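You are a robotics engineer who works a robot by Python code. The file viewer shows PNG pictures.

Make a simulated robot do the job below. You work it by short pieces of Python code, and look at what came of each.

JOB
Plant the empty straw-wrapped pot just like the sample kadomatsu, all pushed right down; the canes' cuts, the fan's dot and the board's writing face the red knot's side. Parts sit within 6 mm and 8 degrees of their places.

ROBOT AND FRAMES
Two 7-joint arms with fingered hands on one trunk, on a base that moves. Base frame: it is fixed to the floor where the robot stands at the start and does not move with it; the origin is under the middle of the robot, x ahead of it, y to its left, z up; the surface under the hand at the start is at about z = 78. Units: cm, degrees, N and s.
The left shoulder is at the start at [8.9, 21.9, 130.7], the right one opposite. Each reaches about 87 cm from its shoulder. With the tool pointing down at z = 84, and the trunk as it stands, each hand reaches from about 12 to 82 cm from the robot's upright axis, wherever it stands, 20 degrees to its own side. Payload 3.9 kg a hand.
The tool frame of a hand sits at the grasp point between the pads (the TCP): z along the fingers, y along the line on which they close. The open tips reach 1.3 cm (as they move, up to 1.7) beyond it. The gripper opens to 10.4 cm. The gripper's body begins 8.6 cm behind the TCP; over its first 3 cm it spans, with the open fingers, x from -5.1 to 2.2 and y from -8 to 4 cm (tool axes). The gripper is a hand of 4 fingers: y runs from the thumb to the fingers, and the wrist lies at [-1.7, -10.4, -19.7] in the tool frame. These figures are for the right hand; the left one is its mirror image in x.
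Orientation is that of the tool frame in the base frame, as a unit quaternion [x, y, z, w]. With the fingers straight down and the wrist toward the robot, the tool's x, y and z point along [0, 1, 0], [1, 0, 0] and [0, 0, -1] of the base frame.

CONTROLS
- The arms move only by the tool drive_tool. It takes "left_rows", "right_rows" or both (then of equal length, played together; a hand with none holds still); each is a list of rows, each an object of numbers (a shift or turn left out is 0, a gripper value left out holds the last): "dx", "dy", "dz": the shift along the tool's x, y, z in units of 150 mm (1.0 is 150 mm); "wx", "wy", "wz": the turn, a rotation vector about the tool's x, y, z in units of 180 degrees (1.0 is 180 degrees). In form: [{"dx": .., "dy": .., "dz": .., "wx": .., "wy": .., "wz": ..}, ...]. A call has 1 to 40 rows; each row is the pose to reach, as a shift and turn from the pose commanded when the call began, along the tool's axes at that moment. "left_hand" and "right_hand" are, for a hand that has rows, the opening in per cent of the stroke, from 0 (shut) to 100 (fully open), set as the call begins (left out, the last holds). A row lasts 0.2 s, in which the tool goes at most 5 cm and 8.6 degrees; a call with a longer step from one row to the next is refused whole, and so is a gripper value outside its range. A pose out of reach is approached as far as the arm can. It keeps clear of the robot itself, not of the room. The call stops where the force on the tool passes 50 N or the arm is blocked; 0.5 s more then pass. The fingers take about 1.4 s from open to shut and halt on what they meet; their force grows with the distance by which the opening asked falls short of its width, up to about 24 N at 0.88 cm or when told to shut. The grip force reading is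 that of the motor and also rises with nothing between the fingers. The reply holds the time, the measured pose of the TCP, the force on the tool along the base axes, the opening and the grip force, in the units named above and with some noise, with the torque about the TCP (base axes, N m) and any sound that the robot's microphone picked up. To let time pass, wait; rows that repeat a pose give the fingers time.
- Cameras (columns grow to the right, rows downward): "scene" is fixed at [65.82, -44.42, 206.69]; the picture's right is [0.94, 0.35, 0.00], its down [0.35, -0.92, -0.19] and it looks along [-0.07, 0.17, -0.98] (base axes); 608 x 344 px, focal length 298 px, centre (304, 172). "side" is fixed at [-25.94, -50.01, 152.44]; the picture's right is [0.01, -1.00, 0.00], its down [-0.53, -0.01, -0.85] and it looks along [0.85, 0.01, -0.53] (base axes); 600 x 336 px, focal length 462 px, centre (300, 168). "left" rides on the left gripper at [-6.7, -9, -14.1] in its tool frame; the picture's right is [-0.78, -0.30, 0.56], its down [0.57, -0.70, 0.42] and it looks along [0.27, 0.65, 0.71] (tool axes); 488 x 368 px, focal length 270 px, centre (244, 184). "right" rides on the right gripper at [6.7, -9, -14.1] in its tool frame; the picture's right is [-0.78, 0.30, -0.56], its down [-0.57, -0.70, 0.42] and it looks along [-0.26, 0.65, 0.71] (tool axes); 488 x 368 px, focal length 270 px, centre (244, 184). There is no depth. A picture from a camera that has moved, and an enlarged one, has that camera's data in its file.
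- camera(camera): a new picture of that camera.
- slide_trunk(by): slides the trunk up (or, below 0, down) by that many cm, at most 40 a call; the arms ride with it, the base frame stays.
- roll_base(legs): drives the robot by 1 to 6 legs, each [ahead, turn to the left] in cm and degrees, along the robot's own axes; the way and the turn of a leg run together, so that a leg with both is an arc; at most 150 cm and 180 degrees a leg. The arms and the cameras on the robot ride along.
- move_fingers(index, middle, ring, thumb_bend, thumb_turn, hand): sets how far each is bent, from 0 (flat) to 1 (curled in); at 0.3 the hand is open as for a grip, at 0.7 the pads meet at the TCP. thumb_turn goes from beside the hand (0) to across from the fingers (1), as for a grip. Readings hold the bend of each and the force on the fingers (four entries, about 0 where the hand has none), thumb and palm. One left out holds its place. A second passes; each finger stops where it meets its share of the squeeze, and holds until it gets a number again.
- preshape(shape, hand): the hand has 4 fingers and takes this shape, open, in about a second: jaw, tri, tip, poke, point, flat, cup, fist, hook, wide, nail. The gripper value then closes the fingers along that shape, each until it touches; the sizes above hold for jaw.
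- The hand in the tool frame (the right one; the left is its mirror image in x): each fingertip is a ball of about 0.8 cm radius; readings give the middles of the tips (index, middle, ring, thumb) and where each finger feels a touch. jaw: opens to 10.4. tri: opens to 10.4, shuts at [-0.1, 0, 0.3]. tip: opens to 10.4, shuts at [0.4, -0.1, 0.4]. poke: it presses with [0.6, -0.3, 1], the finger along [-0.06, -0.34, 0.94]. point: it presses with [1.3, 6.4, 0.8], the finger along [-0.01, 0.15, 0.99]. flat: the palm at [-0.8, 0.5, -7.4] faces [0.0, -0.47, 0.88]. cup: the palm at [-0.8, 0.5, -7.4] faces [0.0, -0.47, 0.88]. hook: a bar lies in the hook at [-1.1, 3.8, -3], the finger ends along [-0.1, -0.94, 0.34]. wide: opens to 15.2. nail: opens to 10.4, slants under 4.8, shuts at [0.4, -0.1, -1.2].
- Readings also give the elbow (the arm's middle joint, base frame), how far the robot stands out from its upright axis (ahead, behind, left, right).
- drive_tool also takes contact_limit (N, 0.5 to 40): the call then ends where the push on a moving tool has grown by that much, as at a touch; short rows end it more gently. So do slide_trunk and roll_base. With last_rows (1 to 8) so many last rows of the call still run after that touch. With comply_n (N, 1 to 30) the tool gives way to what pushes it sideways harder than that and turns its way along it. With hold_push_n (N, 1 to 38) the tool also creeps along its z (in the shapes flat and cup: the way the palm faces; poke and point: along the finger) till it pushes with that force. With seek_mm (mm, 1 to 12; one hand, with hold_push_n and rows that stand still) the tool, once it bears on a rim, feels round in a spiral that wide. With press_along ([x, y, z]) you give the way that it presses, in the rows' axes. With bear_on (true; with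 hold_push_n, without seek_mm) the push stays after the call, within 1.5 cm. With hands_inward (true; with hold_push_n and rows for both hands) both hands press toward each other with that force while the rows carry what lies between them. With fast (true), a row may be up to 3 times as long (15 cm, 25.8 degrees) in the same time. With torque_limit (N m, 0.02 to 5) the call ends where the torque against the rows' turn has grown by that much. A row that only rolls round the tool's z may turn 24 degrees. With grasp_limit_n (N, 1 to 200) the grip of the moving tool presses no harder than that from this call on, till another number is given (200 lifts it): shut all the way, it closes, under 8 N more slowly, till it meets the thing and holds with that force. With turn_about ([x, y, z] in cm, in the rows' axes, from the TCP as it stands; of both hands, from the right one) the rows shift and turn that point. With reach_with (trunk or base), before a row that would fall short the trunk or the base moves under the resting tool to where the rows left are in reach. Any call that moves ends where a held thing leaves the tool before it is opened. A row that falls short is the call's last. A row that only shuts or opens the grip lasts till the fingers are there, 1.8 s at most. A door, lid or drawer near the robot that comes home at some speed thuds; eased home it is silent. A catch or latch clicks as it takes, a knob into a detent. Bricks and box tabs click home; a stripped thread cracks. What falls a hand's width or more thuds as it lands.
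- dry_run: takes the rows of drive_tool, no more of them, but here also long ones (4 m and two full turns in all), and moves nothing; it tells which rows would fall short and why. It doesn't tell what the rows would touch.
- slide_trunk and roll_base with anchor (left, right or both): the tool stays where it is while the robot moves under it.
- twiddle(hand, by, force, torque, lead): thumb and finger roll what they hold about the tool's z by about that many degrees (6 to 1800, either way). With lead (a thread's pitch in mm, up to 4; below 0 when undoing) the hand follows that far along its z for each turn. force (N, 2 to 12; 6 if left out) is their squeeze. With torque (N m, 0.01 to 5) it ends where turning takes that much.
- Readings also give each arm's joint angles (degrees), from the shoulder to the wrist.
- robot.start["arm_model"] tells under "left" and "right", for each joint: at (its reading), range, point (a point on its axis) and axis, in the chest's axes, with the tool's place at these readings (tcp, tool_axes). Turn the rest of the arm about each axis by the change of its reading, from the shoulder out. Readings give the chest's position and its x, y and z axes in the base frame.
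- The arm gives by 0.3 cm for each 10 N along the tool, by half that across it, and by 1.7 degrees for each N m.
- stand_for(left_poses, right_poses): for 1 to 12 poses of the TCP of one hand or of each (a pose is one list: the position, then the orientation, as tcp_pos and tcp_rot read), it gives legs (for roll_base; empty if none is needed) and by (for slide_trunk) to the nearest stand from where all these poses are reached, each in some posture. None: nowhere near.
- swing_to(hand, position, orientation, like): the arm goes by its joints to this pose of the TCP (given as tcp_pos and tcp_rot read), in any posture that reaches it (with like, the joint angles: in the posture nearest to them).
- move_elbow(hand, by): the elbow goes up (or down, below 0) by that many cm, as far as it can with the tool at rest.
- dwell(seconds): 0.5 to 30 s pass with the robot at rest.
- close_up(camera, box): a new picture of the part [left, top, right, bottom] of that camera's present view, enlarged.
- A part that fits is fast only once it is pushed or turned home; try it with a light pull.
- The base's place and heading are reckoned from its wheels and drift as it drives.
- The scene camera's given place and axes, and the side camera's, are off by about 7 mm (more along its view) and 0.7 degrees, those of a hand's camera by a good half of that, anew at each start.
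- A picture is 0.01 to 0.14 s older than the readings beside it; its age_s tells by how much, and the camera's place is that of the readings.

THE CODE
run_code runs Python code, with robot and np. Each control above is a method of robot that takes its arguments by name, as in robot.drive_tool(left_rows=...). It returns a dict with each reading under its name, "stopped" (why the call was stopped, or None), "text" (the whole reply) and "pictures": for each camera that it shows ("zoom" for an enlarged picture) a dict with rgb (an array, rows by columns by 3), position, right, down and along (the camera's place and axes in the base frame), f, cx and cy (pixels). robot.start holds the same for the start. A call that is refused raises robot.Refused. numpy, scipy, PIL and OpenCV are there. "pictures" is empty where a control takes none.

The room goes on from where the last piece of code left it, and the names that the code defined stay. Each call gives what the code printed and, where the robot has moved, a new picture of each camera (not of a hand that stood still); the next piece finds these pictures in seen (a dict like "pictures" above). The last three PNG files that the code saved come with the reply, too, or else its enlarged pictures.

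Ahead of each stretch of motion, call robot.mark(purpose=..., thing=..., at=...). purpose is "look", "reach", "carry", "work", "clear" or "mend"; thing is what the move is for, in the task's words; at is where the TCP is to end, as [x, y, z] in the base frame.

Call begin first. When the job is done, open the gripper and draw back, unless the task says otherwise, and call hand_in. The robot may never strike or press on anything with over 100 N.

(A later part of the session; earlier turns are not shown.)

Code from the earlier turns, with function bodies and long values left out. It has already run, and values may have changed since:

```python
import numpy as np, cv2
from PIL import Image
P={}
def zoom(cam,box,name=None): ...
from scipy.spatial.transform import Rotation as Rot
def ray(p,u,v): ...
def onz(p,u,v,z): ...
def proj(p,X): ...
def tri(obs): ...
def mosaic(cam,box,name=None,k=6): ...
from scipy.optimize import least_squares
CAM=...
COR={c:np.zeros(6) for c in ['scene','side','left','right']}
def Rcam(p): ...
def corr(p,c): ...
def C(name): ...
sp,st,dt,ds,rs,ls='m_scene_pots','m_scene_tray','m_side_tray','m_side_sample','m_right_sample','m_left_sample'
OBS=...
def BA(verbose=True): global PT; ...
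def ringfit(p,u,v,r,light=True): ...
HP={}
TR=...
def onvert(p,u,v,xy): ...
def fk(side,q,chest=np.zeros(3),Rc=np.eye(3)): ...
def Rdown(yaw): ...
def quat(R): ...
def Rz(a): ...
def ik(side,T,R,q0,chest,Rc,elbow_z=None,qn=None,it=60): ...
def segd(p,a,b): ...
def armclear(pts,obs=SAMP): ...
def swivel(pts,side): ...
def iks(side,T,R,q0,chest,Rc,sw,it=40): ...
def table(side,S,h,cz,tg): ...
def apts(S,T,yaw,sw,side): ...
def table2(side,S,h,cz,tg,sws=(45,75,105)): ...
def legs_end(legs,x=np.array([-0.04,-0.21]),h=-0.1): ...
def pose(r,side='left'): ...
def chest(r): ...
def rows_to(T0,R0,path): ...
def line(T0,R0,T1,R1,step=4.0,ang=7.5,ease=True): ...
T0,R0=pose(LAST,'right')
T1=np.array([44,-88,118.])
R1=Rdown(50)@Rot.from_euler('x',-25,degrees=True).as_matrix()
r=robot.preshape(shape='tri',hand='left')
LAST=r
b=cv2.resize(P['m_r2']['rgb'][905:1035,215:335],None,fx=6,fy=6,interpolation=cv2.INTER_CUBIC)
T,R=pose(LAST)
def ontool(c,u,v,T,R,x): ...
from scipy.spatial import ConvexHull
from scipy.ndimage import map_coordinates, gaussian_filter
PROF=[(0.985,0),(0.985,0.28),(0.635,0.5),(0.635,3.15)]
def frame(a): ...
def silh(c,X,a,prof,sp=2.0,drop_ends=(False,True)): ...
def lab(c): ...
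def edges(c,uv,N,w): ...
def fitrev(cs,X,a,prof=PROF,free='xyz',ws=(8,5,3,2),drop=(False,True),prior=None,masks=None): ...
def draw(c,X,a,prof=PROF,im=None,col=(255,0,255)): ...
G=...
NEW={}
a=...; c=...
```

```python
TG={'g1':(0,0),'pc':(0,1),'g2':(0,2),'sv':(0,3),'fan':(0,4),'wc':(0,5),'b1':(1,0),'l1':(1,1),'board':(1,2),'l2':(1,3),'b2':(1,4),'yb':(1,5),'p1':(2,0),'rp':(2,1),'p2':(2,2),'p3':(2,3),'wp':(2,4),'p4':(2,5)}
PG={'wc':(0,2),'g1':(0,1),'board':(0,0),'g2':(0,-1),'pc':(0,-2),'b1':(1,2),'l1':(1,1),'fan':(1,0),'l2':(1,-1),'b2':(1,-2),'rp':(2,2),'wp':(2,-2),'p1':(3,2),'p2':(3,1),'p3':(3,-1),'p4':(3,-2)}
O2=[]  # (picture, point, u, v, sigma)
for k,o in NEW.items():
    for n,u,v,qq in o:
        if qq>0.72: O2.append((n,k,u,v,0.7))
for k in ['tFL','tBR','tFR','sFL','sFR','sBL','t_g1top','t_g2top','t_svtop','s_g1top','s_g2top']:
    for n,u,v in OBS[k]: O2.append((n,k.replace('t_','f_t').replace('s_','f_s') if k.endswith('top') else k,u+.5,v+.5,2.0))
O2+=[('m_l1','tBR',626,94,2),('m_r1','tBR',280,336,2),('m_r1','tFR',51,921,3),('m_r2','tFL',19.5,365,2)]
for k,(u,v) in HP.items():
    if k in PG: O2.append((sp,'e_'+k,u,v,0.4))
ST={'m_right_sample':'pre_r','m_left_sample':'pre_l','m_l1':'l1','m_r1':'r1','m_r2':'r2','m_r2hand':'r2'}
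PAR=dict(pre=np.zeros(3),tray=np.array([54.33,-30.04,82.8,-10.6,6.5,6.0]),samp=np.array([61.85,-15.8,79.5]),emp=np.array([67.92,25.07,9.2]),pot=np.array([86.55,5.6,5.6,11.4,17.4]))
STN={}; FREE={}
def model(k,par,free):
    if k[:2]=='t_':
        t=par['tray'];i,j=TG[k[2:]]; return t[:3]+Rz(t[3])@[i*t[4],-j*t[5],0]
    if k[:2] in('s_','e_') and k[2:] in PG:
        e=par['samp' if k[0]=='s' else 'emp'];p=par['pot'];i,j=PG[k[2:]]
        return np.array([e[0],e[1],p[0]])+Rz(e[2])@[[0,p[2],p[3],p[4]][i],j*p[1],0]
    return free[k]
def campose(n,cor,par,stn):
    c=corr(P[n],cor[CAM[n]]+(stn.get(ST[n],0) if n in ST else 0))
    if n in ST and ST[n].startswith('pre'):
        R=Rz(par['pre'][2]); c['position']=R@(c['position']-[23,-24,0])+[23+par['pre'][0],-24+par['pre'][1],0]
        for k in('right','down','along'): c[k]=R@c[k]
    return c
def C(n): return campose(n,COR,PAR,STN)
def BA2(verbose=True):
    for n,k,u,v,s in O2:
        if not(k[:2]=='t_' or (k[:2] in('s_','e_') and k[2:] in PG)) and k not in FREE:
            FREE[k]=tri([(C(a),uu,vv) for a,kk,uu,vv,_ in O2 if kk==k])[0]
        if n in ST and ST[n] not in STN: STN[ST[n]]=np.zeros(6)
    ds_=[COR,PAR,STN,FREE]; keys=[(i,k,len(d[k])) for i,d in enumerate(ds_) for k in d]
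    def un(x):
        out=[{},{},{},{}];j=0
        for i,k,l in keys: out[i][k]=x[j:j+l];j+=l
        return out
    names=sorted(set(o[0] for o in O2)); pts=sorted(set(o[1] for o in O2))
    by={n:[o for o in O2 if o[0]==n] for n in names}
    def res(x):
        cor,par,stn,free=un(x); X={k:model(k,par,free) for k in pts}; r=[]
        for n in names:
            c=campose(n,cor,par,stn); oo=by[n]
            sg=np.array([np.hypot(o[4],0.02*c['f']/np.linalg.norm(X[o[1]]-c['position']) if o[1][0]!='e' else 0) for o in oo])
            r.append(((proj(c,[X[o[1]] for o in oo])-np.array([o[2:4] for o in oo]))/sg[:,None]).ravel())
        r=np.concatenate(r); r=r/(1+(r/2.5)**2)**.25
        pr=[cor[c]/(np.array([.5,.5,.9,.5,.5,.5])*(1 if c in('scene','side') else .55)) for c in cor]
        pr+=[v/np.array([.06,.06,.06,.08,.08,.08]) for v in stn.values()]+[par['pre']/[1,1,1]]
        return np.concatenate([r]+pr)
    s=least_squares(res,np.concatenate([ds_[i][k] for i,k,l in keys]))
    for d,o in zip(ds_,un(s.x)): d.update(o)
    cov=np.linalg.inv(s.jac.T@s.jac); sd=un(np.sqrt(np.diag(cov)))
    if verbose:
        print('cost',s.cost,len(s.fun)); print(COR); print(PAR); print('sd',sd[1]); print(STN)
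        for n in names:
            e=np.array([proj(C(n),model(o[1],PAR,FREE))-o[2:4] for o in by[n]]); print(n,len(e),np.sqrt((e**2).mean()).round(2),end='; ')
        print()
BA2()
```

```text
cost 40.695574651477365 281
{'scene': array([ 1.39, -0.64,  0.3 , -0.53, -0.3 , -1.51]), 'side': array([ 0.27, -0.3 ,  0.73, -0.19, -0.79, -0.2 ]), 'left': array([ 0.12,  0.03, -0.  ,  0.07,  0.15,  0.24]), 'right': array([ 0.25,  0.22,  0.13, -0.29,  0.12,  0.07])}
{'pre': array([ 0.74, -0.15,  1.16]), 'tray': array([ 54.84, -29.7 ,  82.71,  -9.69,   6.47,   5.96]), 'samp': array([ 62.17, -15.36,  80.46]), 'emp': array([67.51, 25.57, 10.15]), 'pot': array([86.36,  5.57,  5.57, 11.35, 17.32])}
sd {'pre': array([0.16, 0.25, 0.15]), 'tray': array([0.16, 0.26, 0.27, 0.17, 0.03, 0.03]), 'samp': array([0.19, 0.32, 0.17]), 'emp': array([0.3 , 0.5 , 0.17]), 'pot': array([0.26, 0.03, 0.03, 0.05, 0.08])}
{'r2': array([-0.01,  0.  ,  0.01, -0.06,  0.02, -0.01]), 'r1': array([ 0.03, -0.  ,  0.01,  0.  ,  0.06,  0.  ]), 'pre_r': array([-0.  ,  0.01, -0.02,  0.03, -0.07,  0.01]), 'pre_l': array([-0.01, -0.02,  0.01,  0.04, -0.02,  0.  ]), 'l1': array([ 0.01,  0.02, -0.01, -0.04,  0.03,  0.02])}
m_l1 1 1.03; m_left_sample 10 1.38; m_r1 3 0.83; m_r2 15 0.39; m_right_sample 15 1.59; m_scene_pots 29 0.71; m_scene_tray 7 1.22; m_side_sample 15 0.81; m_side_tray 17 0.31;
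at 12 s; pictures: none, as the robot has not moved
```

```python
KIND=dict(g1='cone',g2='cone',sv='cone',pc='cab',wc='cab',b1='berry',b2='berry',yb='berry',l1='sasa',l2='sasa',board='board',fan='fan',p1='pine',p2='pine',p3='pine',p4='pine',rp='plum',wp='plum',cS='cS',cM='cM',cT='cT')
HEAD=dict(cone=[(0.9,3.5),(1.42,4.6),(1.42,5.4),(1.0,6.5),(0.3,7.2)],cab=[(0.7,3.4),(2.65,4.5),(2.2,5.3),(1.5,6.0),(0.3,6.3)],berry=[(0.3,4),(2.0,5.6),(1.7,6.8),(1.3,8.5),(0.7,10),(0.2,10.5)],
 sasa=[(0.3,4),(1.3,6.5),(1.7,8.5),(1.1,10.5),(.2,11.1)],pine=[(0.4,4),(2.3,7),(2.7,9),(2.7,11),(2.2,13.3),(1.4,15),(0.3,15.8)],plum=[(0.3,4),(1.5,7),(2,9),(2,14),(1.8,15.8),(.2,15.8)])
CH=dict(cS=17.6,cM=23.7,cT=30.0)
def cloud(kind):
    th=np.linspace(0,2*np.pi,20,endpoint=False); out=[]
    def ring(r,z): out.append(np.c_[r*np.cos(th),r*np.sin(th),np.zeros(20)+z])
    if kind in CH:
        for z in np.arange(0,CH[kind]+.01,.5):
            p=np.c_[1.85*np.cos(th),1.85*np.sin(th),np.zeros(20)+z]; p[:,2]=np.minimum(z,CH[kind]-(1.85-p[:,0])*1.4); out.append(p)
        return np.vstack(out)
    for z in np.arange(0,3.6,.7): ring(.65,z)
    if kind=='board': out.append(np.array([[x,y,z] for x in(-.3,.3) for y in np.linspace(-1.5,1.5,7) for z in np.linspace(3.4,8.2,10)]))
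    elif kind=='fan':
        out.append(np.array([[x,r*np.sin(a),7.1+r*np.cos(a)] for x in(-.25,.25) for a in np.radians(np.linspace(-46,46,11)) for r in np.linspace(0,4.55,8)]))
        for z in (4.5,5.5,6.5): ring(.3,z)
    else:
        h=np.array(HEAD[kind])
        for z in np.arange(h[0,1],h[-1,1]+.01,.4): ring(np.interp(z,h[:,1],h[:,0]),z)
        ring(h[-1,0],h[-1,1])
    return np.vstack(out)
CL={k:cloud(k) for k in set(KIND.values())}
def handcaps(t):
    A=np.array; s=(t-.8)/5.1; c=[]
    def chain(p,r):
        for a,b,rr in zip(p[:-1],p[1:],r): c.append((A(a,float),A(b,float),rr))
    xi=-.7-.58*s
    chain([(xi,t,.35),(xi-.1,t+1.0-1.5*s,-.9),(-1.4,2.6+1.9*s,-3.3),(-1.7,2.7,-7.7)],[.82,.9,.95])
    chain([(1.1,t,.4),(1.1,t+1.2-.55*s,-.9),(1.1,3.3+3.1*s,-3.5),(1,3,-8.3)],[.82,.9,.95])
    chain([(3,-.7,-5.1),(3.1,-.1,-3.35),(3.2,2.7,-3.35),(3.3,2.7,-8)],[.85,.9,.95])
    chain([(0,-t,.2),(0,-t-1.0+1.4*s,-1.8),(0,-3.4-.9*s,-5),(-.3,-4.5,-10)],[.9,1.1,1.8])
    for x in(-1,1,3): chain([(x,2,-8.8),(x,-2,-11.5),(1.7,-5.5,-13.5)],[1.7,2.5])
    chain([(1.7,-6,-14),(1.7,-10.4,-19.7)],[4.3]); chain([(-7.2,-10,-15.2),(-1,-8,-16)],[2.0])
    return c
def handclear(T,R,t,pts):
    if len(pts)==0: return 99
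    X=(pts-T)@R; best=99
    for a,b,r in handcaps(t):
        d=b-a; s=np.clip((X-a)@d/(d@d),0,1)[:,None]; best=min(best,np.linalg.norm(X-a-s*d,axis=1).min()-r)
    return best
def canes():
    global CT,CP
    t=PAR['tray']; e=PAR['emp']; CT={};CP={}
    for k in CH:
        CT[k]=onz(C(dt),*TR[k][0],t[2]+.1); CT[k][2]=t[2]
        CP[k]=onz(C(sp),*HP[k],PAR['pot'][0])
        print(k,CT[k],Rz(-t[3])@(CT[k]-t[:3]),CP[k],Rz(-e[2])@(CP[k]-[e[0],e[1],0]))
canes()
def tpos(k): return CT[k] if k in CH else model('t_'+k,PAR,FREE)
def ppos(k): return CP[k] if k in CH else model('e_'+k,PAR,FREE)
def world(intray,inpot):
    o=[tpos(k)+CL[KIND[k]]@Rz(PAR['tray'][3]).T for k in intray]+[ppos(k)+CL[KIND[k]]@Rz(PAR['emp'][2]).T for k in inpot]
    return np.vstack(o) if o else np.zeros((0,3))
GZ=dict(cone=(5.4,2.9),cab=(5.1,3.9),berry=(7.8,3.0),sasa=(8.5,3.0),board=(7.0,1.9),fan=(10.2,1.9),pine=(12.5,3.8),plum=(13,3.4),cS=(12,3.3),cM=(18,3.3),cT=(24.3,3.3))
ORDER=['p4','p3','p2','p1','g2','g1','pc','board','l2','l1','fan','wc','b2','b1','wp','rp','cS','cM','cT']
def survey(order):
    tray=list(KIND);pot=[]
    for k in order:
        tray.remove(k); gz,t=GZ[KIND[k]]
        for nm,X,pts,ys in[('tray',tpos(k),world(tray,[]),range(-130,21,15)),('pot ',ppos(k),world([],pot),range(-50,101,15))]:
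            pts=pts[np.linalg.norm(pts[:,:2]-X[:2],axis=1)<20]
            print('%-5s'%k,nm,' '.join('%d:%.1f'%(y,min(9,min(handclear(X+[0,0,gz+.3+h],Rdown(y),t,pts) for h in(0,2,5)))) for y in ys))
        pot.append(k)
survey(ORDER)
```

```text
cS [ 69.72 -59.59  82.71] [ 19.7  -26.95   0.  ] [79.15 25.18 86.36] [11.38 -2.44 86.36]
cM [ 73.7  -36.07  82.71] [19.67 -3.1   0.  ] [78.23 30.   86.36] [11.33  2.47 86.36]
cT [ 71.64 -47.79  82.71] [ 19.6 -15.    0. ] [83.07 28.36 86.36] [15.81  0.   86.36]
p4    tray -130:0.2 -115:-0.5 -100:-1.0 -85:-0.6 -70:0.2 -55:1.2 -40:0.9 -25:0.4 -10:0.2 5:0.1 20:-0.4
p4    pot  -50:9.0 -35:9.0 -20:9.0 -5:9.0 10:9.0 25:9.0 40:9.0 55:9.0 70:9.0 85:9.0 100:9.0
p3    tray -130:-2.9 -115:-1.6 -100:-0.9 -85:-0.8 -70:-0.6 -55:0.1 -40:0.1 -25:0.5 -10:-0.4 5:-0.7 20:0.1
p3    pot  -50:-0.7 -35:-0.2 -20:0.8 -5:1.7 10:2.6 25:2.6 40:1.7 55:0.7 70:-0.3 85:-0.7 100:-1.0
p2    tray -130:0.2 -115:-0.5 -100:-1.0 -85:-0.6 -70:0.2 -55:-0.4 -40:-0.5 -25:0.4 -10:0.3 5:0.1 20:-0.4
p2    pot  -50:4.1 -35:4.6 -20:5.4 -5:6.4 10:7.4 25:7.4 40:6.4 55:5.5 70:4.7 85:4.2 100:4.0
p1    tray -130:-0.8 -115:-0.8 -100:-0.7 -85:-0.8 -70:-0.6 -55:-0.4 -40:-0.5 -25:0.4 -10:0.7 5:1.1 20:1.8
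p1    pot  -50:-0.7 -35:-0.2 -20:0.8 -5:1.7 10:2.6 25:2.6 40:1.7 55:0.7 70:-0.3 85:-0.7 100:-1.0
g2    tray -130:0.4 -115:0.0 -100:-0.0 -85:0.1 -70:0.6 -55:1.2 -40:1.0 -25:0.8 -10:0.9 5:1.4 20:0.9
g2    pot  -50:9.0 -35:9.0 -20:9.0 -5:9.0 10:9.0 25:9.0 40:9.0 55:9.0 70:9.0 85:9.0 100:9.0
g1    tray -130:-0.1 -115:-0.2 -100:0.1 -85:-0.1 -70:-0.0 -55:0.2 -40:0.1 -25:-0.3 -10:0.1 5:0.4 20:0.5
g1    pot  -50:5.6 -35:6.1 -20:6.7 -5:7.5 10:8.4 25:8.5 40:7.7 55:6.9 70:6.2 85:5.8 100:5.6
pc    tray -130:1.5 -115:1.0 -100:0.8 -85:0.6 -70:-0.1 -55:-0.2 -40:-0.3 -25:-0.7 -10:-0.8 5:-0.2 20:0.0
pc    pot  -50:0.6 -35:1.6 -20:2.3 -5:1.9 10:1.7 25:1.6 40:1.1 55:0.6 70:-0.4 85:-0.8 100:-0.6
board tray -130:0.2 -115:-0.1 -100:0.3 -85:0.6 -70:0.6 -55:0.9 -40:1.5 -25:1.0 -10:0.8 5:0.6 20:-0.0
board pot  -50:1.7 -35:1.9 -20:2.2 -5:2.7 10:2.9 25:2.4 40:2.0 55:1.6 70:1.4 85:1.3 100:1.6
l2    tray -130:0.4 -115:0.1 -100:0.5 -85:0.6 -70:0.8 -55:1.3 -40:2.0 -25:2.2 -10:2.4 5:2.4 20:2.3
l2    pot  -50:3.2 -35:2.8 -20:2.3 -5:1.8 10:1.7 25:1.8 40:2.3 55:2.9 70:3.4 85:3.8 100:3.5
l1    tray -130:0.8 -115:0.5 -100:0.5 -85:0.2 -70:-0.5 -55:-0.5 -40:-0.6 -25:-0.8 -10:-0.7 5:-0.0 20:-0.0
l1    pot  -50:3.5 -35:2.9 -20:2.3 -5:1.8 10:1.7 25:1.8 40:2.3 55:2.8 70:3.2 85:3.8 100:4.0
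fan   tray -130:3.9 -115:3.8 -100:3.7 -85:3.4 -70:2.9 -55:2.5 -40:2.1 -25:2.1 -10:2.4 5:2.5 20:2.5
fan   pot  -50:1.2 -35:1.5 -20:2.0 -5:2.4 10:2.7 25:2.1 40:1.7 55:1.2 70:0.8 85:0.7 100:1.1
wc    tray -130:1.8 -115:1.3 -100:1.2 -85:0.9 -70:0.3 -55:0.1 -40:-0.4 -25:-0.8 -10:-0.7 5:-0.4 20:-0.1
wc    pot  -50:-0.3 -35:0.4 -20:1.2 -5:1.4 10:1.9 25:2.8 40:2.7 55:1.7 70:0.6 85:-0.2 100:-0.6
b2    tray -130:0.2 -115:-0.2 -100:0.2 -85:0.2 -70:-0.5 -55:-0.5 -40:-0.6 -25:-0.8 -10:-0.7 5:-0.0 20:-0.0
b2    pot  -50:0.7 -35:1.4 -20:1.4 -5:1.0 10:0.8 25:0.6 40:0.2 55:0.1 70:-0.5 85:-0.8 100:-0.5
b1    tray -130:2.3 -115:1.8 -100:1.7 -85:1.6 -70:1.1 -55:1.3 -40:2.0 -25:2.2 -10:2.5 5:3.1 20:3.9
b1    pot  -50:-0.2 -35:0.5 -20:1.3 -5:1.5 10:1.4 25:1.5 40:1.8 55:1.5 70:0.7 85:0.0 100:-0.2
wp    tray -130:-1.7 -115:-1.0 -100:0.0 -85:1.3 -70:1.5 -55:1.0 -40:0.7 -25:1.2 -10:1.3 5:1.6 20:2.3
wp    pot  -50:0.7 -35:0.1 -20:-0.6 -5:-0.8 10:-0.7 25:-0.6 40:-0.4 55:0.2 70:1.1 85:1.7 100:2.3
rp    tray -130:1.2 -115:2.0 -100:1.6 -85:1.5 -70:1.4 -55:0.8 -40:0.4 -25:0.5 -10:-0.1 5:-0.4 20:0.3
rp    pot  -50:0.7 -35:0.1 -20:-0.6 -5:-0.8 10:-0.7 25:-0.6 40:-0.4 55:0.2 70:1.1 85:2.0 100:2.8
cS    tray -130:-1.8 -115:-0.7 -100:-2.4 -85:-2.1 -70:-0.7 -55:0.8 -40:2.4 -25:4.1 -10:4.8 5:5.1 20:4.8
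cS    pot  -50:-0.2 -35:-0.7 -20:-0.5 -5:-0.1 10:0.0 25:0.6 40:1.3 55:2.1 70:2.4 85:1.9 100:1.7
cM    tray -130:4.5 -115:4.2 -100:4.4 -85:5.1 -70:5.4 -55:5.8 -40:6.4 -25:7.0 -10:7.1 5:6.5 20:5.7
cM    pot  -50:0.4 -35:0.3 -20:0.9 -5:1.8 10:2.6 25:2.7 40:2.8 55:2.7 70:2.3 85:1.7 100:1.0
cT    tray -130:9.0 -115:9.0 -100:9.0 -85:9.0 -70:9.0 -55:9.0 -40:9.0 -25:9.0 -10:9.0 5:9.0 20:9.0
cT    pot  -50:0.5 -35:0.1 -20:0.0 -5:0.4 10:0.9 25:1.6 40:2.3 55:3.0 70:2.7 85:1.8 100:1.0
at 12 s; pictures: none, as the robot has not moved
```

```python
YT=np.arange(-110,11,10); YP=np.arange(-30,81,10)
ITEMS=[k for k in KIND if k not in('sv','yb')]
def tabs():
    global TT,TP
    TT={};TP={}
    for k in ITEMS:
        gz,t=GZ[KIND[k]]
        for j in KIND:
            if j==k: continue
            w=world([j],[]); near=np.linalg.norm(tpos(j)-tpos(k))<19
            TT[k,j]=np.array([min(handclear(tpos(k)+[0,0,gz+.3+h],Rdown(y),t,w) for h in(0,3)) if near else 9 for y in YT])
            if j in ITEMS:
                w=world([],[j]); near=np.linalg.norm(ppos(j)-ppos(k))<19
                TP[k,j]=np.array([min(handclear(ppos(k)+[0,0,gz+.3+h],Rdown(y),t,w) for h in(0,3)) if near else 9 for y in YP])
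tabs()
def best(k,tray,pot):
    a=np.min([TT[k,j] for j in tray],0); b=np.min([TP[k,j] for j in pot]+[np.full(len(YP),9.)],0)
    if k in('fan','board'): i,j=10,4
    elif k in CH:
        o=[(min(a[i],b[list(YP).index(YT[i]+20)]),i) for i in range(len(YT)) if -40<=YT[i]<=10]; i=max(o)[1]; j=list(YP).index(YT[i]+20)
    else: i=np.argmax(np.minimum(a,2)-.002*abs(YT+45)); j=np.argmax(np.minimum(b,2)-.002*abs(YP-15))
    return a[i],YT[i],b[j],YP[j]
def beam(done=(),W=400):
    B=[(0,tuple(done))]
    for n in range(len(ITEMS)-len(done)):
        N={}
        for c,o in B:
            for k in ITEMS:
                if k in o: continue
                tray=[j for j in KIND if j not in o and j!=k]
                a,_,b,_=best(k,tray,o); o2=o+(k,); cc=c+np.exp(-a/.6)+1.5*np.exp(-b/.6)
                key=frozenset(o2)
                if key not in N or cc<N[key][0]: N[key]=(cc,o2)
        sc=[]
        for cc,o in N.values():
            h=sum(1.5*np.exp(-best(k,['sv'] if k!='fan' and k!='g2' else ['yb'],o)[2]/.6) for k in ITEMS if k not in o)
            sc.append((cc+h,cc,o))
        B=[x[1:] for x in sorted(sc)[:W]]
    return B[0]
c,o=beam(W=150); print(c,o)
def show(o):
    for i,k in enumerate(o): print(k,np.round(best(k,[j for j in KIND if j not in o[:i+1]],o[:i]),1))
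show(o)
```

```text
3.335420842471446 ('p2', 'p1', 'b1', 'rp', 'g1', 'l1', 'pc', 'wp', 'p4', 'g2', 'b2', 'p3', 'board', 'l2', 'fan', 'cS', 'cM', 'cT', 'wc')
p2 [  0.4 -20.    9.   10. ]
p1 [ 1.3 10.   2.6 10. ]
b1 [  2.2 -30.    3.7  10. ]
rp [   1.9 -110.     1.6   80. ]
g1 [  2.5 -10.    2.3 -20. ]
l1 [  2. -40.   2. -30.]
pc [  2.6 -30.    9.   10. ]
wp [  1.3 -20.    8.7  10. ]
p4 [  2.  -40.    1.4  60. ]
g2 [ 1.7 10.   2.2 10. ]
b2 [  1.6 -40.    1.   80. ]
p3 [  0.7 -70.    2.6  10. ]
board [  3.  -10.    1.6  10. ]
l2 [  3.3 -50.    2.3  40. ]
fan [  4.8 -10.    2.7  10. ]
cS [ 5.  10.   0.8 30. ]
cM [ 6.4 10.   2.7 30. ]
cT [ 9.  10.   1.9 30. ]
wc [   1.3 -110.     0.6   70. ]
at 12 s; pictures: none, as the robot has not moved
```

```python
ch,Rc=chest(LAST); q0=np.array(LAST['left_joint angles'])
print(fk('left',q0,ch,Rc)[0],pose(LAST)[0], tpos('p4'))
T1=np.array([62.5,-60,121.]);R1=Rdown(-55)
for sw in (60,80,100):
    q1,e,pts=iks('left',T1,R1,[50,30,-80,80,20,-60,90],ch,Rc,sw); print(sw,q1,e,pts[3])
    print(np.array([fk('left',q0+(q1-q0)*s,ch,Rc)[0] for s in np.linspace(0,1,9)]).round().tolist())
```

```text
[ 67.9  -48.47 127.38] [ 67.88 -48.37 127.35] [ 62.57 -61.28  82.71]
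60 [ 58.89  25.47 -61.24 111.7   33.64 -86.19  61.4 ] 4.702573932448823e-06 [ 66.95 -18.17 130.56]
[[68.0, -48.0, 127.0], [55.0, -55.0, 130.0], [46.0, -59.0, 138.0], [45.0, -61.0, 149.0], [51.0, -64.0, 155.0], [60.0, -67.0, 153.0], [66.0, -68.0, 144.0], [66.0, -66.0, 132.0], [63.0, -60.0, 121.0]]
80 [ 73.49  34.4  -74.16 113.71  43.5  -76.02  72.91] 2.3439638069588343e-05 [ 69.84 -17.54 138.42]
[[68.0, -48.0, 127.0], [55.0, -54.0, 129.0], [46.0, -58.0, 137.0], [43.0, -61.0, 146.0], [48.0, -64.0, 152.0], [55.0, -68.0, 150.0], [61.0, -69.0, 142.0], [64.0, -66.0, 131.0], [63.0, -60.0, 121.0]]
100 [ 90.61  39.01 -89.74 114.99  51.05 -63.76  83.47] 1.3845283457954637e-05 [ 70.1  -18.11 146.92]
[[68.0, -48.0, 127.0], [55.0, -54.0, 129.0], [45.0, -57.0, 135.0], [42.0, -60.0, 143.0], [44.0, -64.0, 147.0], [50.0, -68.0, 146.0], [56.0, -69.0, 139.0], [60.0, -67.0, 130.0], [62.0, -60.0, 121.0]]
at 12 s; pictures: none, as the robot has not moved
```

```python
q1,e,pts=iks('left',T1,R1,[50,30,-80,80,20,-60,90],ch,Rc,90)
robot.mark(purpose='reach',thing='pine sprig in the tray',at=T1.tolist())
try:
    r=robot.swing_to(hand='left',position=T1.tolist(),orientation=quat(R1),like=[float(x) for x in q1]); LAST=r; print(r['text'])
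except robot.Refused as e: print('refused',e)
```

```text
time: 16.9
left_tcp_pos: [62.53, -60.04, 121.0]
left_tcp_rot: [0.953, 0.303, 0.002, 0.0]
left_wrist_force: [0.4, 0.1, -0.1]
left_wrist_torque: [-0.01, -0.01, 0.02]
left_finger_gap: 10.36
left_finger_force: 0.1
left_shape: tri
left_bend: [0.3, 0.3, 0.95, 0.3, 0.98]
left_finger forces: [0.0, 0.0, 0.1, 0.0, 0.0, 0.0]
left_fingertips: [[-1.28, 5.93, 0.32], [1.12, 5.95, 0.36], [3.06, -0.69, -5.47], [0.02, -5.96, 0.11]]
left_joint angles: [79.9, 36.6, -79.7, 114.2, 46.6, -71.9, 77.2]
left_elbow: [70.5, -17.75, 141.38]
right_tcp_pos: [43.89, -88.0, 117.99]
right_tcp_rot: [0.332, 0.918, 0.201, 0.077]
right_wrist_force: [-0.2, -0.2, 0.2]
right_wrist_torque: [-0.02, 0.02, 0.03]
right_finger_gap: 10.37
right_finger_force: 0.1
right_shape: jaw
right_bend: [0.3, 0.3, 0.3, 0.3, 0.98]
right_finger forces: [0.1, 0.0, 0.0, 0.0, 0.0, 0.1]
right_fingertips: [[1.25, 5.88, 0.29], [-1.18, 5.98, 0.48], [-3.47, 6.04, -0.02], [-0.04, -6.03, 0.07]]
right_joint angles: [25.4, 77.4, -39.0, 54.0, -30.1, 92.4, 68.2]
right_elbow: [12.99, -75.76, 136.55]
trunk travel left (down, up): [-87.7, 6.3]
robot x, y, heading: [23.32, -24.22, -30.3]
stands out: [59.6, 24.0, 35.5, 69.8]
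chest position: [23.4, -24.57, 142.12]
chest axes: [[0.8628, -0.5056, -0.0002], [0.5056, 0.8628, 0.0003], [0.0, -0.0004, 1.0]]
at 17 s; pictures: scene, left, side
```

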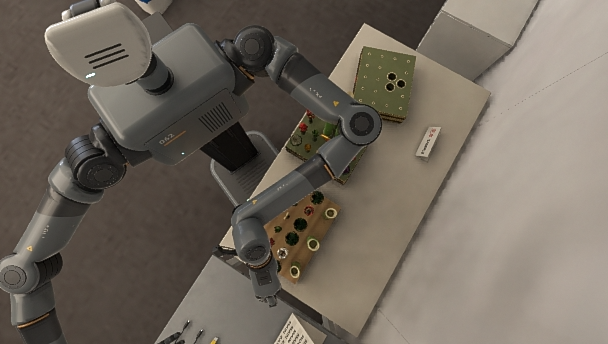

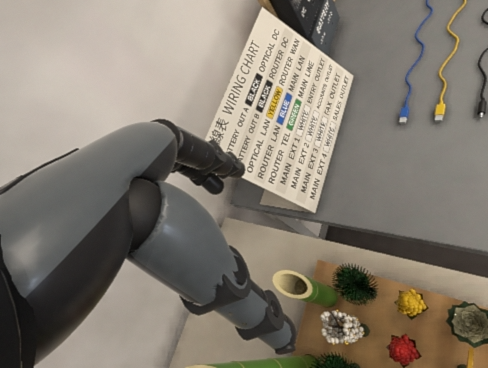

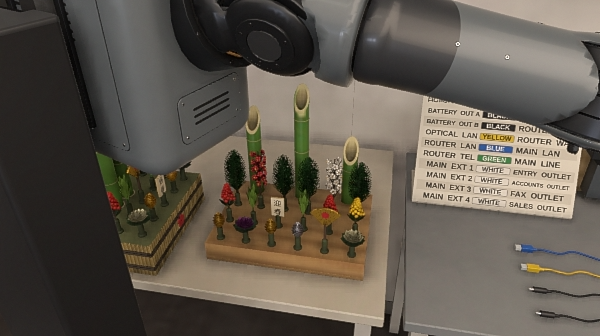

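```python
q=mosaic('left',[265,250,488,368],'m_l2',k=5); CAM['m_l2']='left'; ST['m_l2']='l2'
CMD=[T1.copy(),R1.copy()]; LOG=[]
def brief(r):
    T,R=pose(r); yaw=np.degrees(np.arctan2(R[1,1],R[0,1]))
    ch,Rc=chest(r); pts=fk('left',r['left_joint angles'],ch,Rc)[2]
    print('t%.1f'%r['time'],'stop:',r['stopped'],'| tcp',T,'yaw %.1f'%yaw,'z',R[:,2].round(3),'F',r['left_wrist_force'],'M',r['left_wrist_torque'],'gap',r['left_finger_gap'],'grip',r['left_finger_force'],r['left_finger forces'])
    print('    q',r['left_joint angles'],'elbow',r['left_elbow'],'sw %.0f clear %.1f'%(swivel(pts,'left'),armclear(pts)),'chest z',ch[2].round(1))
    extra=[l for l in r['text'].split('\n') if not l.startswith(('time','left_','right_','trunk t','robot x','stands','chest'))]
    if extra: print('    ',extra)
def go(path,hand=None,quiet=False,**kw):
    global LAST
    rows=rows_to(CMD[0],CMD[1],path)
    if hand is not None: kw['left_hand']=float(hand)
    q0=LAST['left_joint angles']
    r=robot.drive_tool(left_rows=rows,**kw); LOG.append((q0,chest(LAST),[(a.copy(),b.copy()) for a,b in path],r['left_joint angles'])); LAST=r
    T,R=pose(r)
    if r['stopped'] is None and 'hold_push_n' not in kw and 'comply_n' not in kw and np.linalg.norm(T-path[-1][0])<.6: CMD[:]=[path[-1][0].copy(),path[-1][1].copy()]
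    else: CMD[:]=[T,R]
    if not quiet: brief(r)
    return r
X=tpos('p4'); Tg=X+[0,0,19.0]
robot.mark(purpose='reach',thing='pine sprig in the tray',at=(X+[0,0,12.5]).tolist())
r=go(line(*CMD,Tg,Rdown(-55)),hand=60); print(r['left_fingertips'])
q=mosaic('left',[200,150,488,368],'m_l3',k=4); CAM['m_l3']='left'; ST['m_l3']='l3'
q=mosaic('right',[130,80,270,240],'tmp',k=6)
```

```text
t18.7 stop: None | tcp [ 62.84 -61.28 101.58] yaw -54.8 z [ 0.  0. -1.] F [0.9, 0.5, 0.2] M [0.02, 0.01, -0.02] gap 6.17 grip 0.0 [0.0, 0.1, 0.0, 0.0, 0.0, 0.0]
    q [65.2, 24.5, -94.1, 93.6, 25.0, -56.7, 83.3] elbow [67.07, -19.47, 131.84] sw 83 clear 8.8 chest z 142.2
     ["left joints allow a turn about the tool's z of: [50.0, -90.0]"]
[[-1.01, 3.8, 0.35], [0.97, 3.9, 0.36], [3.06, -0.69, -5.47], [0.02, -4.0, 0.32]]
at 19 s; pictures: scene, left, side, m_l2.png, m_l3.png, tmp.png
```

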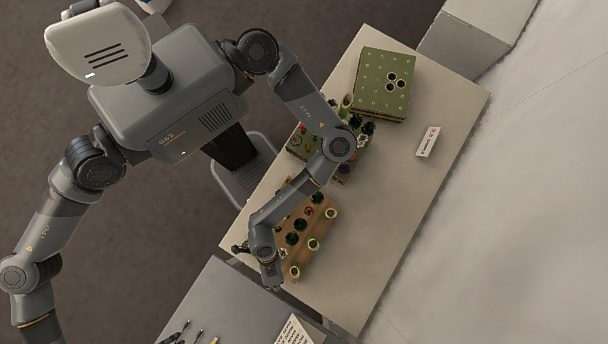

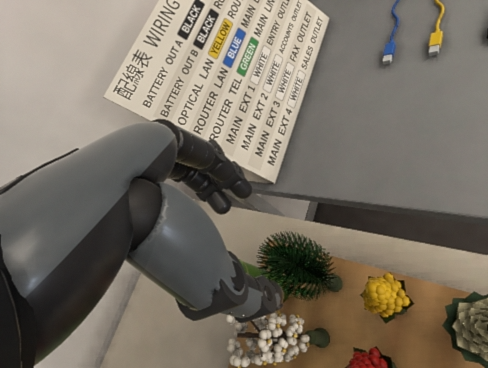

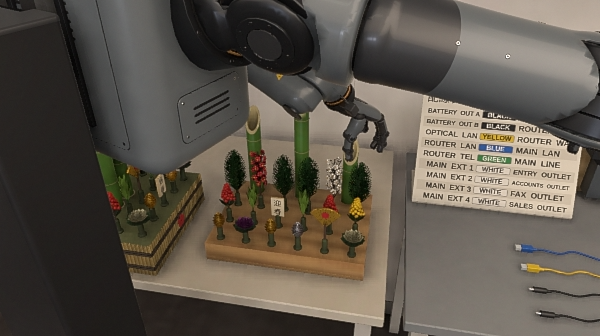

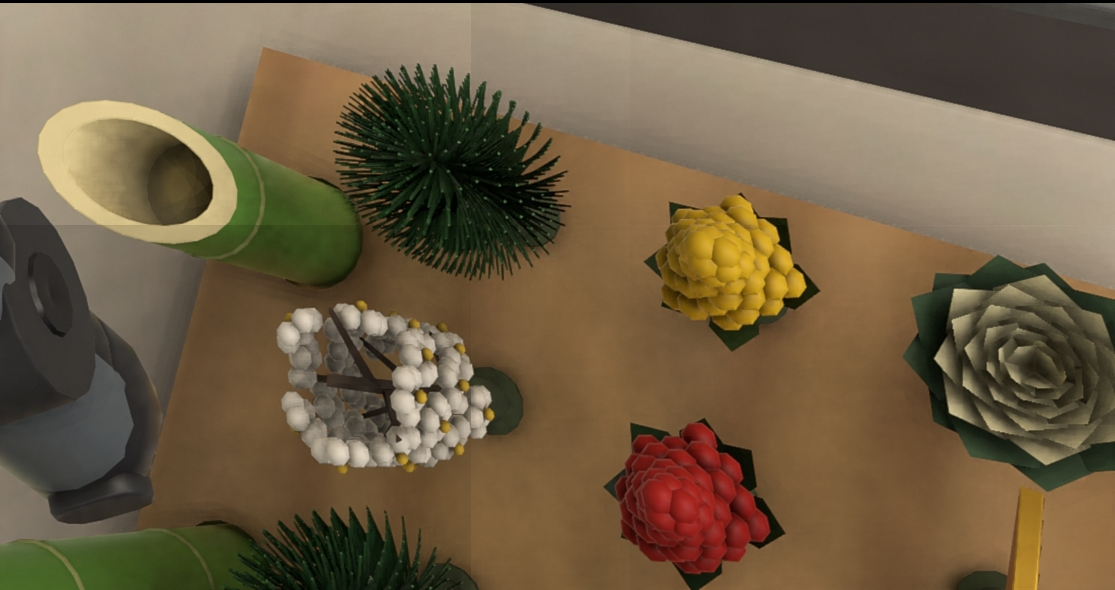

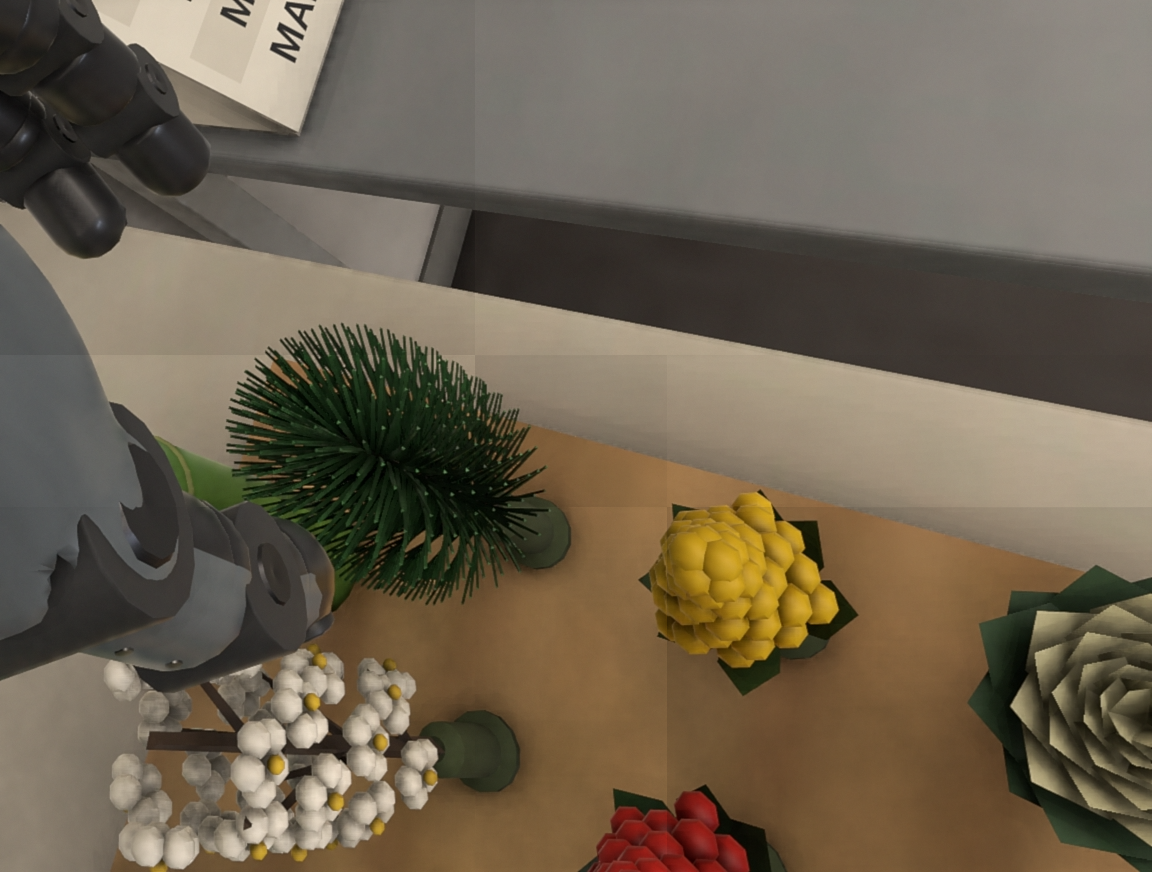

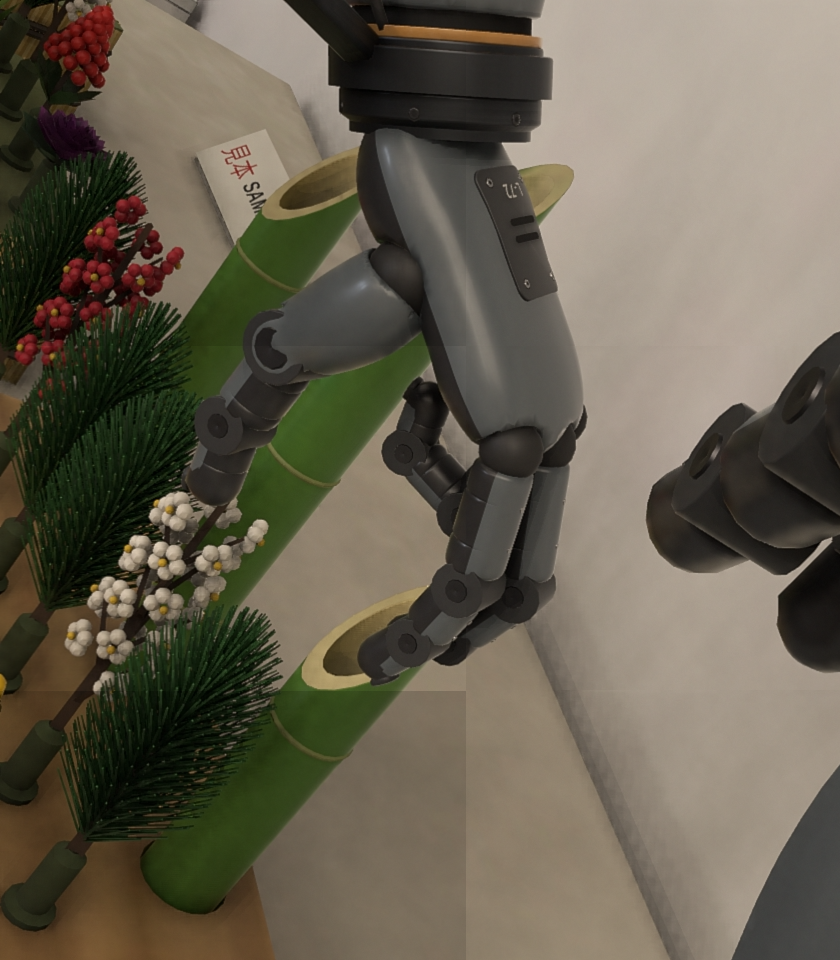

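```python
def addflange(n,keys,ws=(14,8,4,2),mask=None,minq=.45):
    c=C(n); im=c['rgb'].copy()
    for k in keys:
        X0=model(k,PAR,FREE)
        X,a,qq=fitrev([c],X0,[0,0,1],free='xy',ws=ws,masks=[mask])
        uv=proj(c,X); print(n,k,round(qq[0],2),X-X0); draw(c,X,a,im=im)
        if qq[0]>minq: O2.append((n,k,uv[0],uv[1],1.0))
    return im
low=lambda L,uv:(L[:,2]<.4)
im=addflange('m_l3',['t_p4','t_wp'],mask=low)
im2=addflange('m_l2',['t_wp'],mask=low)
O2.append(('m_l2','tBR',263.5,47,2))
Image.fromarray(im[450:830,380:640]).resize((780,1140)).save('crop.png')
rs_=[robot.dwell(seconds=0.5) for i in range(5)]
for r in rs_:
    T,R=pose(r); ch,Rc=chest(r); print(T,np.degrees(Rot.from_matrix(CMD[1].T@R).as_rotvec()),fk('left',r['left_joint angles'],ch,Rc)[0],r['left_wrist_force'],r['left_tcp_rot'])
BA2()
print(tpos('p4'))
```

```text
m_l3 t_p4 0.8 [ 0.2  -0.14  0.  ]
m_l3 t_wp 0.98 [ 0.19 -0.17 -0.  ]
m_l2 t_wp 0.86 [ 0.17 -0.2  -0.  ]
[ 62.84 -61.25 101.61] [-0.14  0.07 -0.17] [ 62.72 -61.22 101.73] [-0.9, -0.7, 0.0] [0.953, 0.302, 0.001, 0.001]
[ 62.84 -61.23 101.62] [-0.14  0.07 -0.17] [ 62.68 -61.32 101.69] [0.4, -0.4, 0.3] [0.953, 0.302, 0.001, 0.001]
[ 62.85 -61.23 101.62] [-0.14  0.07 -0.17] [ 62.68 -61.32 101.69] [-0.8, -0.9, -0.4] [0.953, 0.302, 0.001, 0.001]
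[ 62.85 -61.23 101.62] [-0.14  0.07 -0.17] [ 62.68 -61.33 101.68] [0.9, 0.2, 0.4] [0.953, 0.302, 0.001, 0.001]
[ 62.85 -61.24 101.62] [-0.14  0.07 -0.17] [ 62.68 -61.33 101.68] [-0.4, 0.2, 0.2] [0.953, 0.302, 0.001, 0.001]
cost 42.31842164175208 301
{'scene': array([ 1.31, -0.49,  0.36, -0.52, -0.3 , -1.52]), 'side': array([ 0.39, -0.35,  0.82, -0.18, -0.78, -0.21]), 'left': array([ 0.22, -0.  , -0.15,  0.04,  0.12,  0.2 ]), 'right': array([ 0.31,  0.24,  0.1 , -0.27,  0.14,  0.05])}
{'pre': array([ 0.79, -0.22,  1.11]), 'tray': array([ 54.83, -29.87,  82.83,  -9.68,   6.46,   5.95]), 'samp': array([ 62.14, -15.55,  80.46]), 'emp': array([67.48, 25.31, 10.15]), 'pot': array([86.48,  5.56,  5.56, 11.33, 17.29])}
sd {'pre': array([0.16, 0.23, 0.14]), 'tray': array([0.14, 0.21, 0.24, 0.17, 0.03, 0.02]), 'samp': array([0.18, 0.26, 0.17]), 'emp': array([0.29, 0.42, 0.17]), 'pot': array([0.23, 0.02, 0.03, 0.05, 0.07])}
{'r2': array([-0.02,  0.  ,  0.  , -0.07,  0.  , -0.  ]), 'r1': array([ 0.04, -0.01,  0.02,  0.02,  0.09,  0.02]), 'pre_r': array([-0.01,  0.02, -0.03,  0.03, -0.08, -0.01]), 'pre_l': array([-0.01, -0.03,  0.03,  0.05, -0.03,  0.01]), 'l1': array([ 0.01,  0.  , -0.  , -0.01,  0.02,  0.  ]), 'l3': array([ 0.01,  0.  , -0.02, -0.01,  0.02, -0.  ]), 'l2': array([ 0.  ,  0.02, -0.01, -0.03,  0.01,  0.01])}
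m_l1 1 0.33; m_l2 2 0.28; m_l3 2 0.43; m_left_sample 10 1.37; m_r1 3 0.7; m_r2 15 0.39; m_right_sample 15 1.61; m_scene_pots 29 0.71; m_scene_tray 7 1.22; m_side_sample 15 0.82; m_side_tray 17 0.33; 
[ 62.55 -61.39  82.83]
at 21 s; pictures: scene, side, crop.png
```

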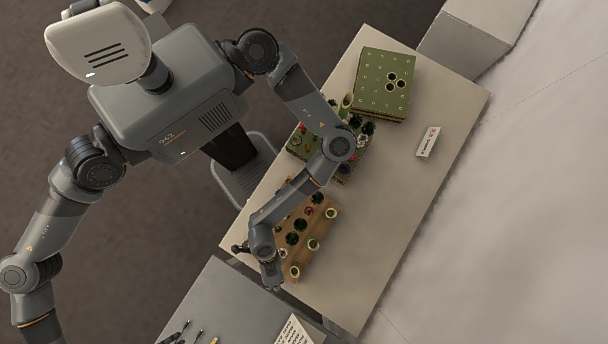

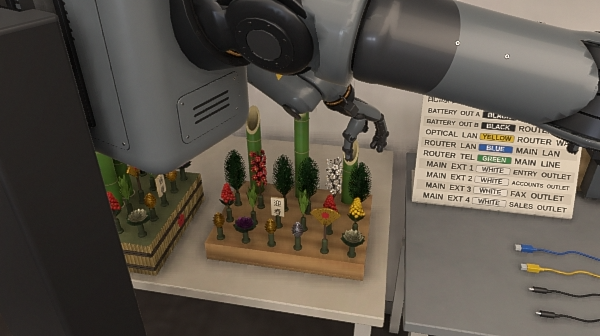

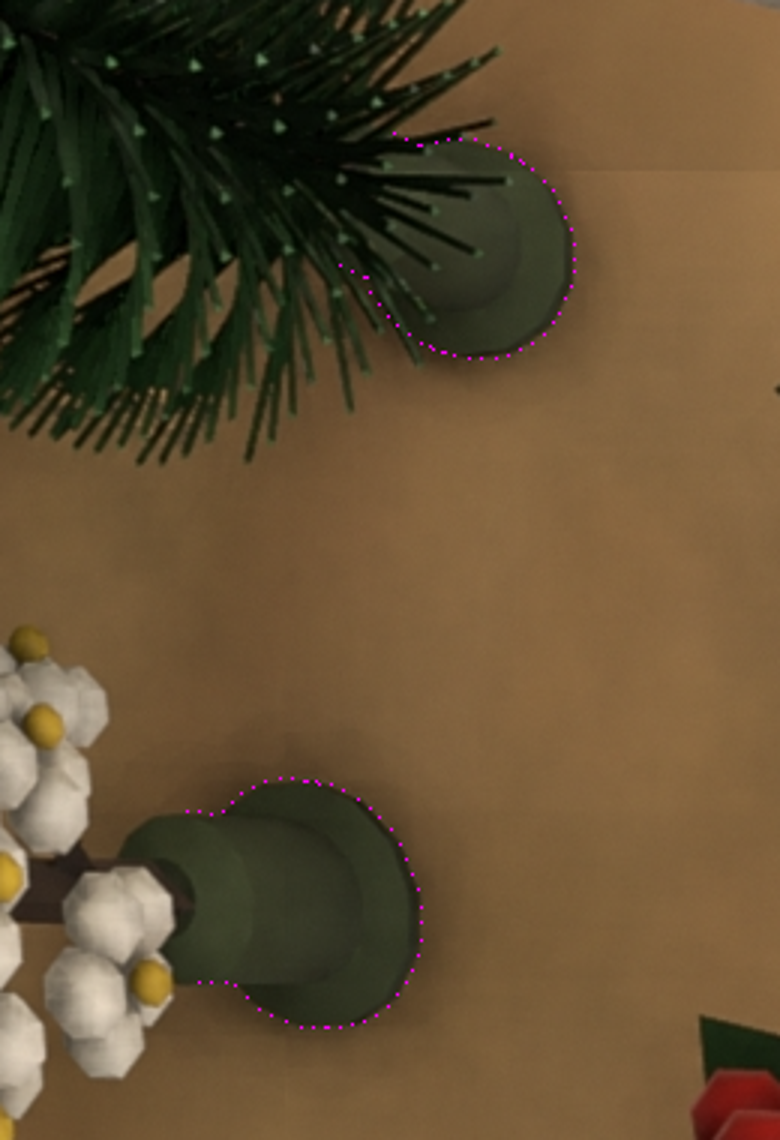

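```python
LAST=r
c=C('m_l3'); T,R=pose(LAST); tips=np.array(LAST['left_fingertips']); 
im=P['m_l3']['rgb'].copy(); im=np.clip(im*1.6,0,255).astype(np.uint8)
for t in tips[[0,1,3]]:
    W=T+R@t; uv=proj(c,W); rad=0.8*c['f']/((W-c['position'])@c['along']); print(uv,rad)
    th=np.linspace(0,2*np.pi,60); d=(W-c['position']); F=frame(d)
    for u,v in proj(c,W+0.8*(np.outer(np.cos(th),F[:,0])+np.outer(np.sin(th),F[:,1]))): im[int(v),int(u)]=(255,0,255)
Image.fromarray(np.hstack([im[60:300,0:250],im[470:710,150:400]])).resize((1500,720),Image.BICUBIC).save('crop.png')
c=corr(P['tmp'],COR['right']+STN['r2']); im=np.clip(c['rgb']*1.6,0,255).astype(np.uint8)
for t in tips:
    W=T+R@t; d=(W-c['position']); F=frame(d)
    for u,v in proj(c,W+0.8*(np.outer(np.cos(th),F[:,0])+np.outer(np.sin(th),F[:,1]))): im[int(v),int(u)]=(255,0,255)
Image.fromarray(im[350:720,150:560]).resize((1230,1110),Image.BICUBIC).save('crop2.png')
```

```text
[147.96 166.5 ] 42.51548138235248
[ 68.4  221.08] 41.302630354898
[245.35 596.76] 55.69955229276333
at 21 s; pictures: crop.png, crop2.png
```

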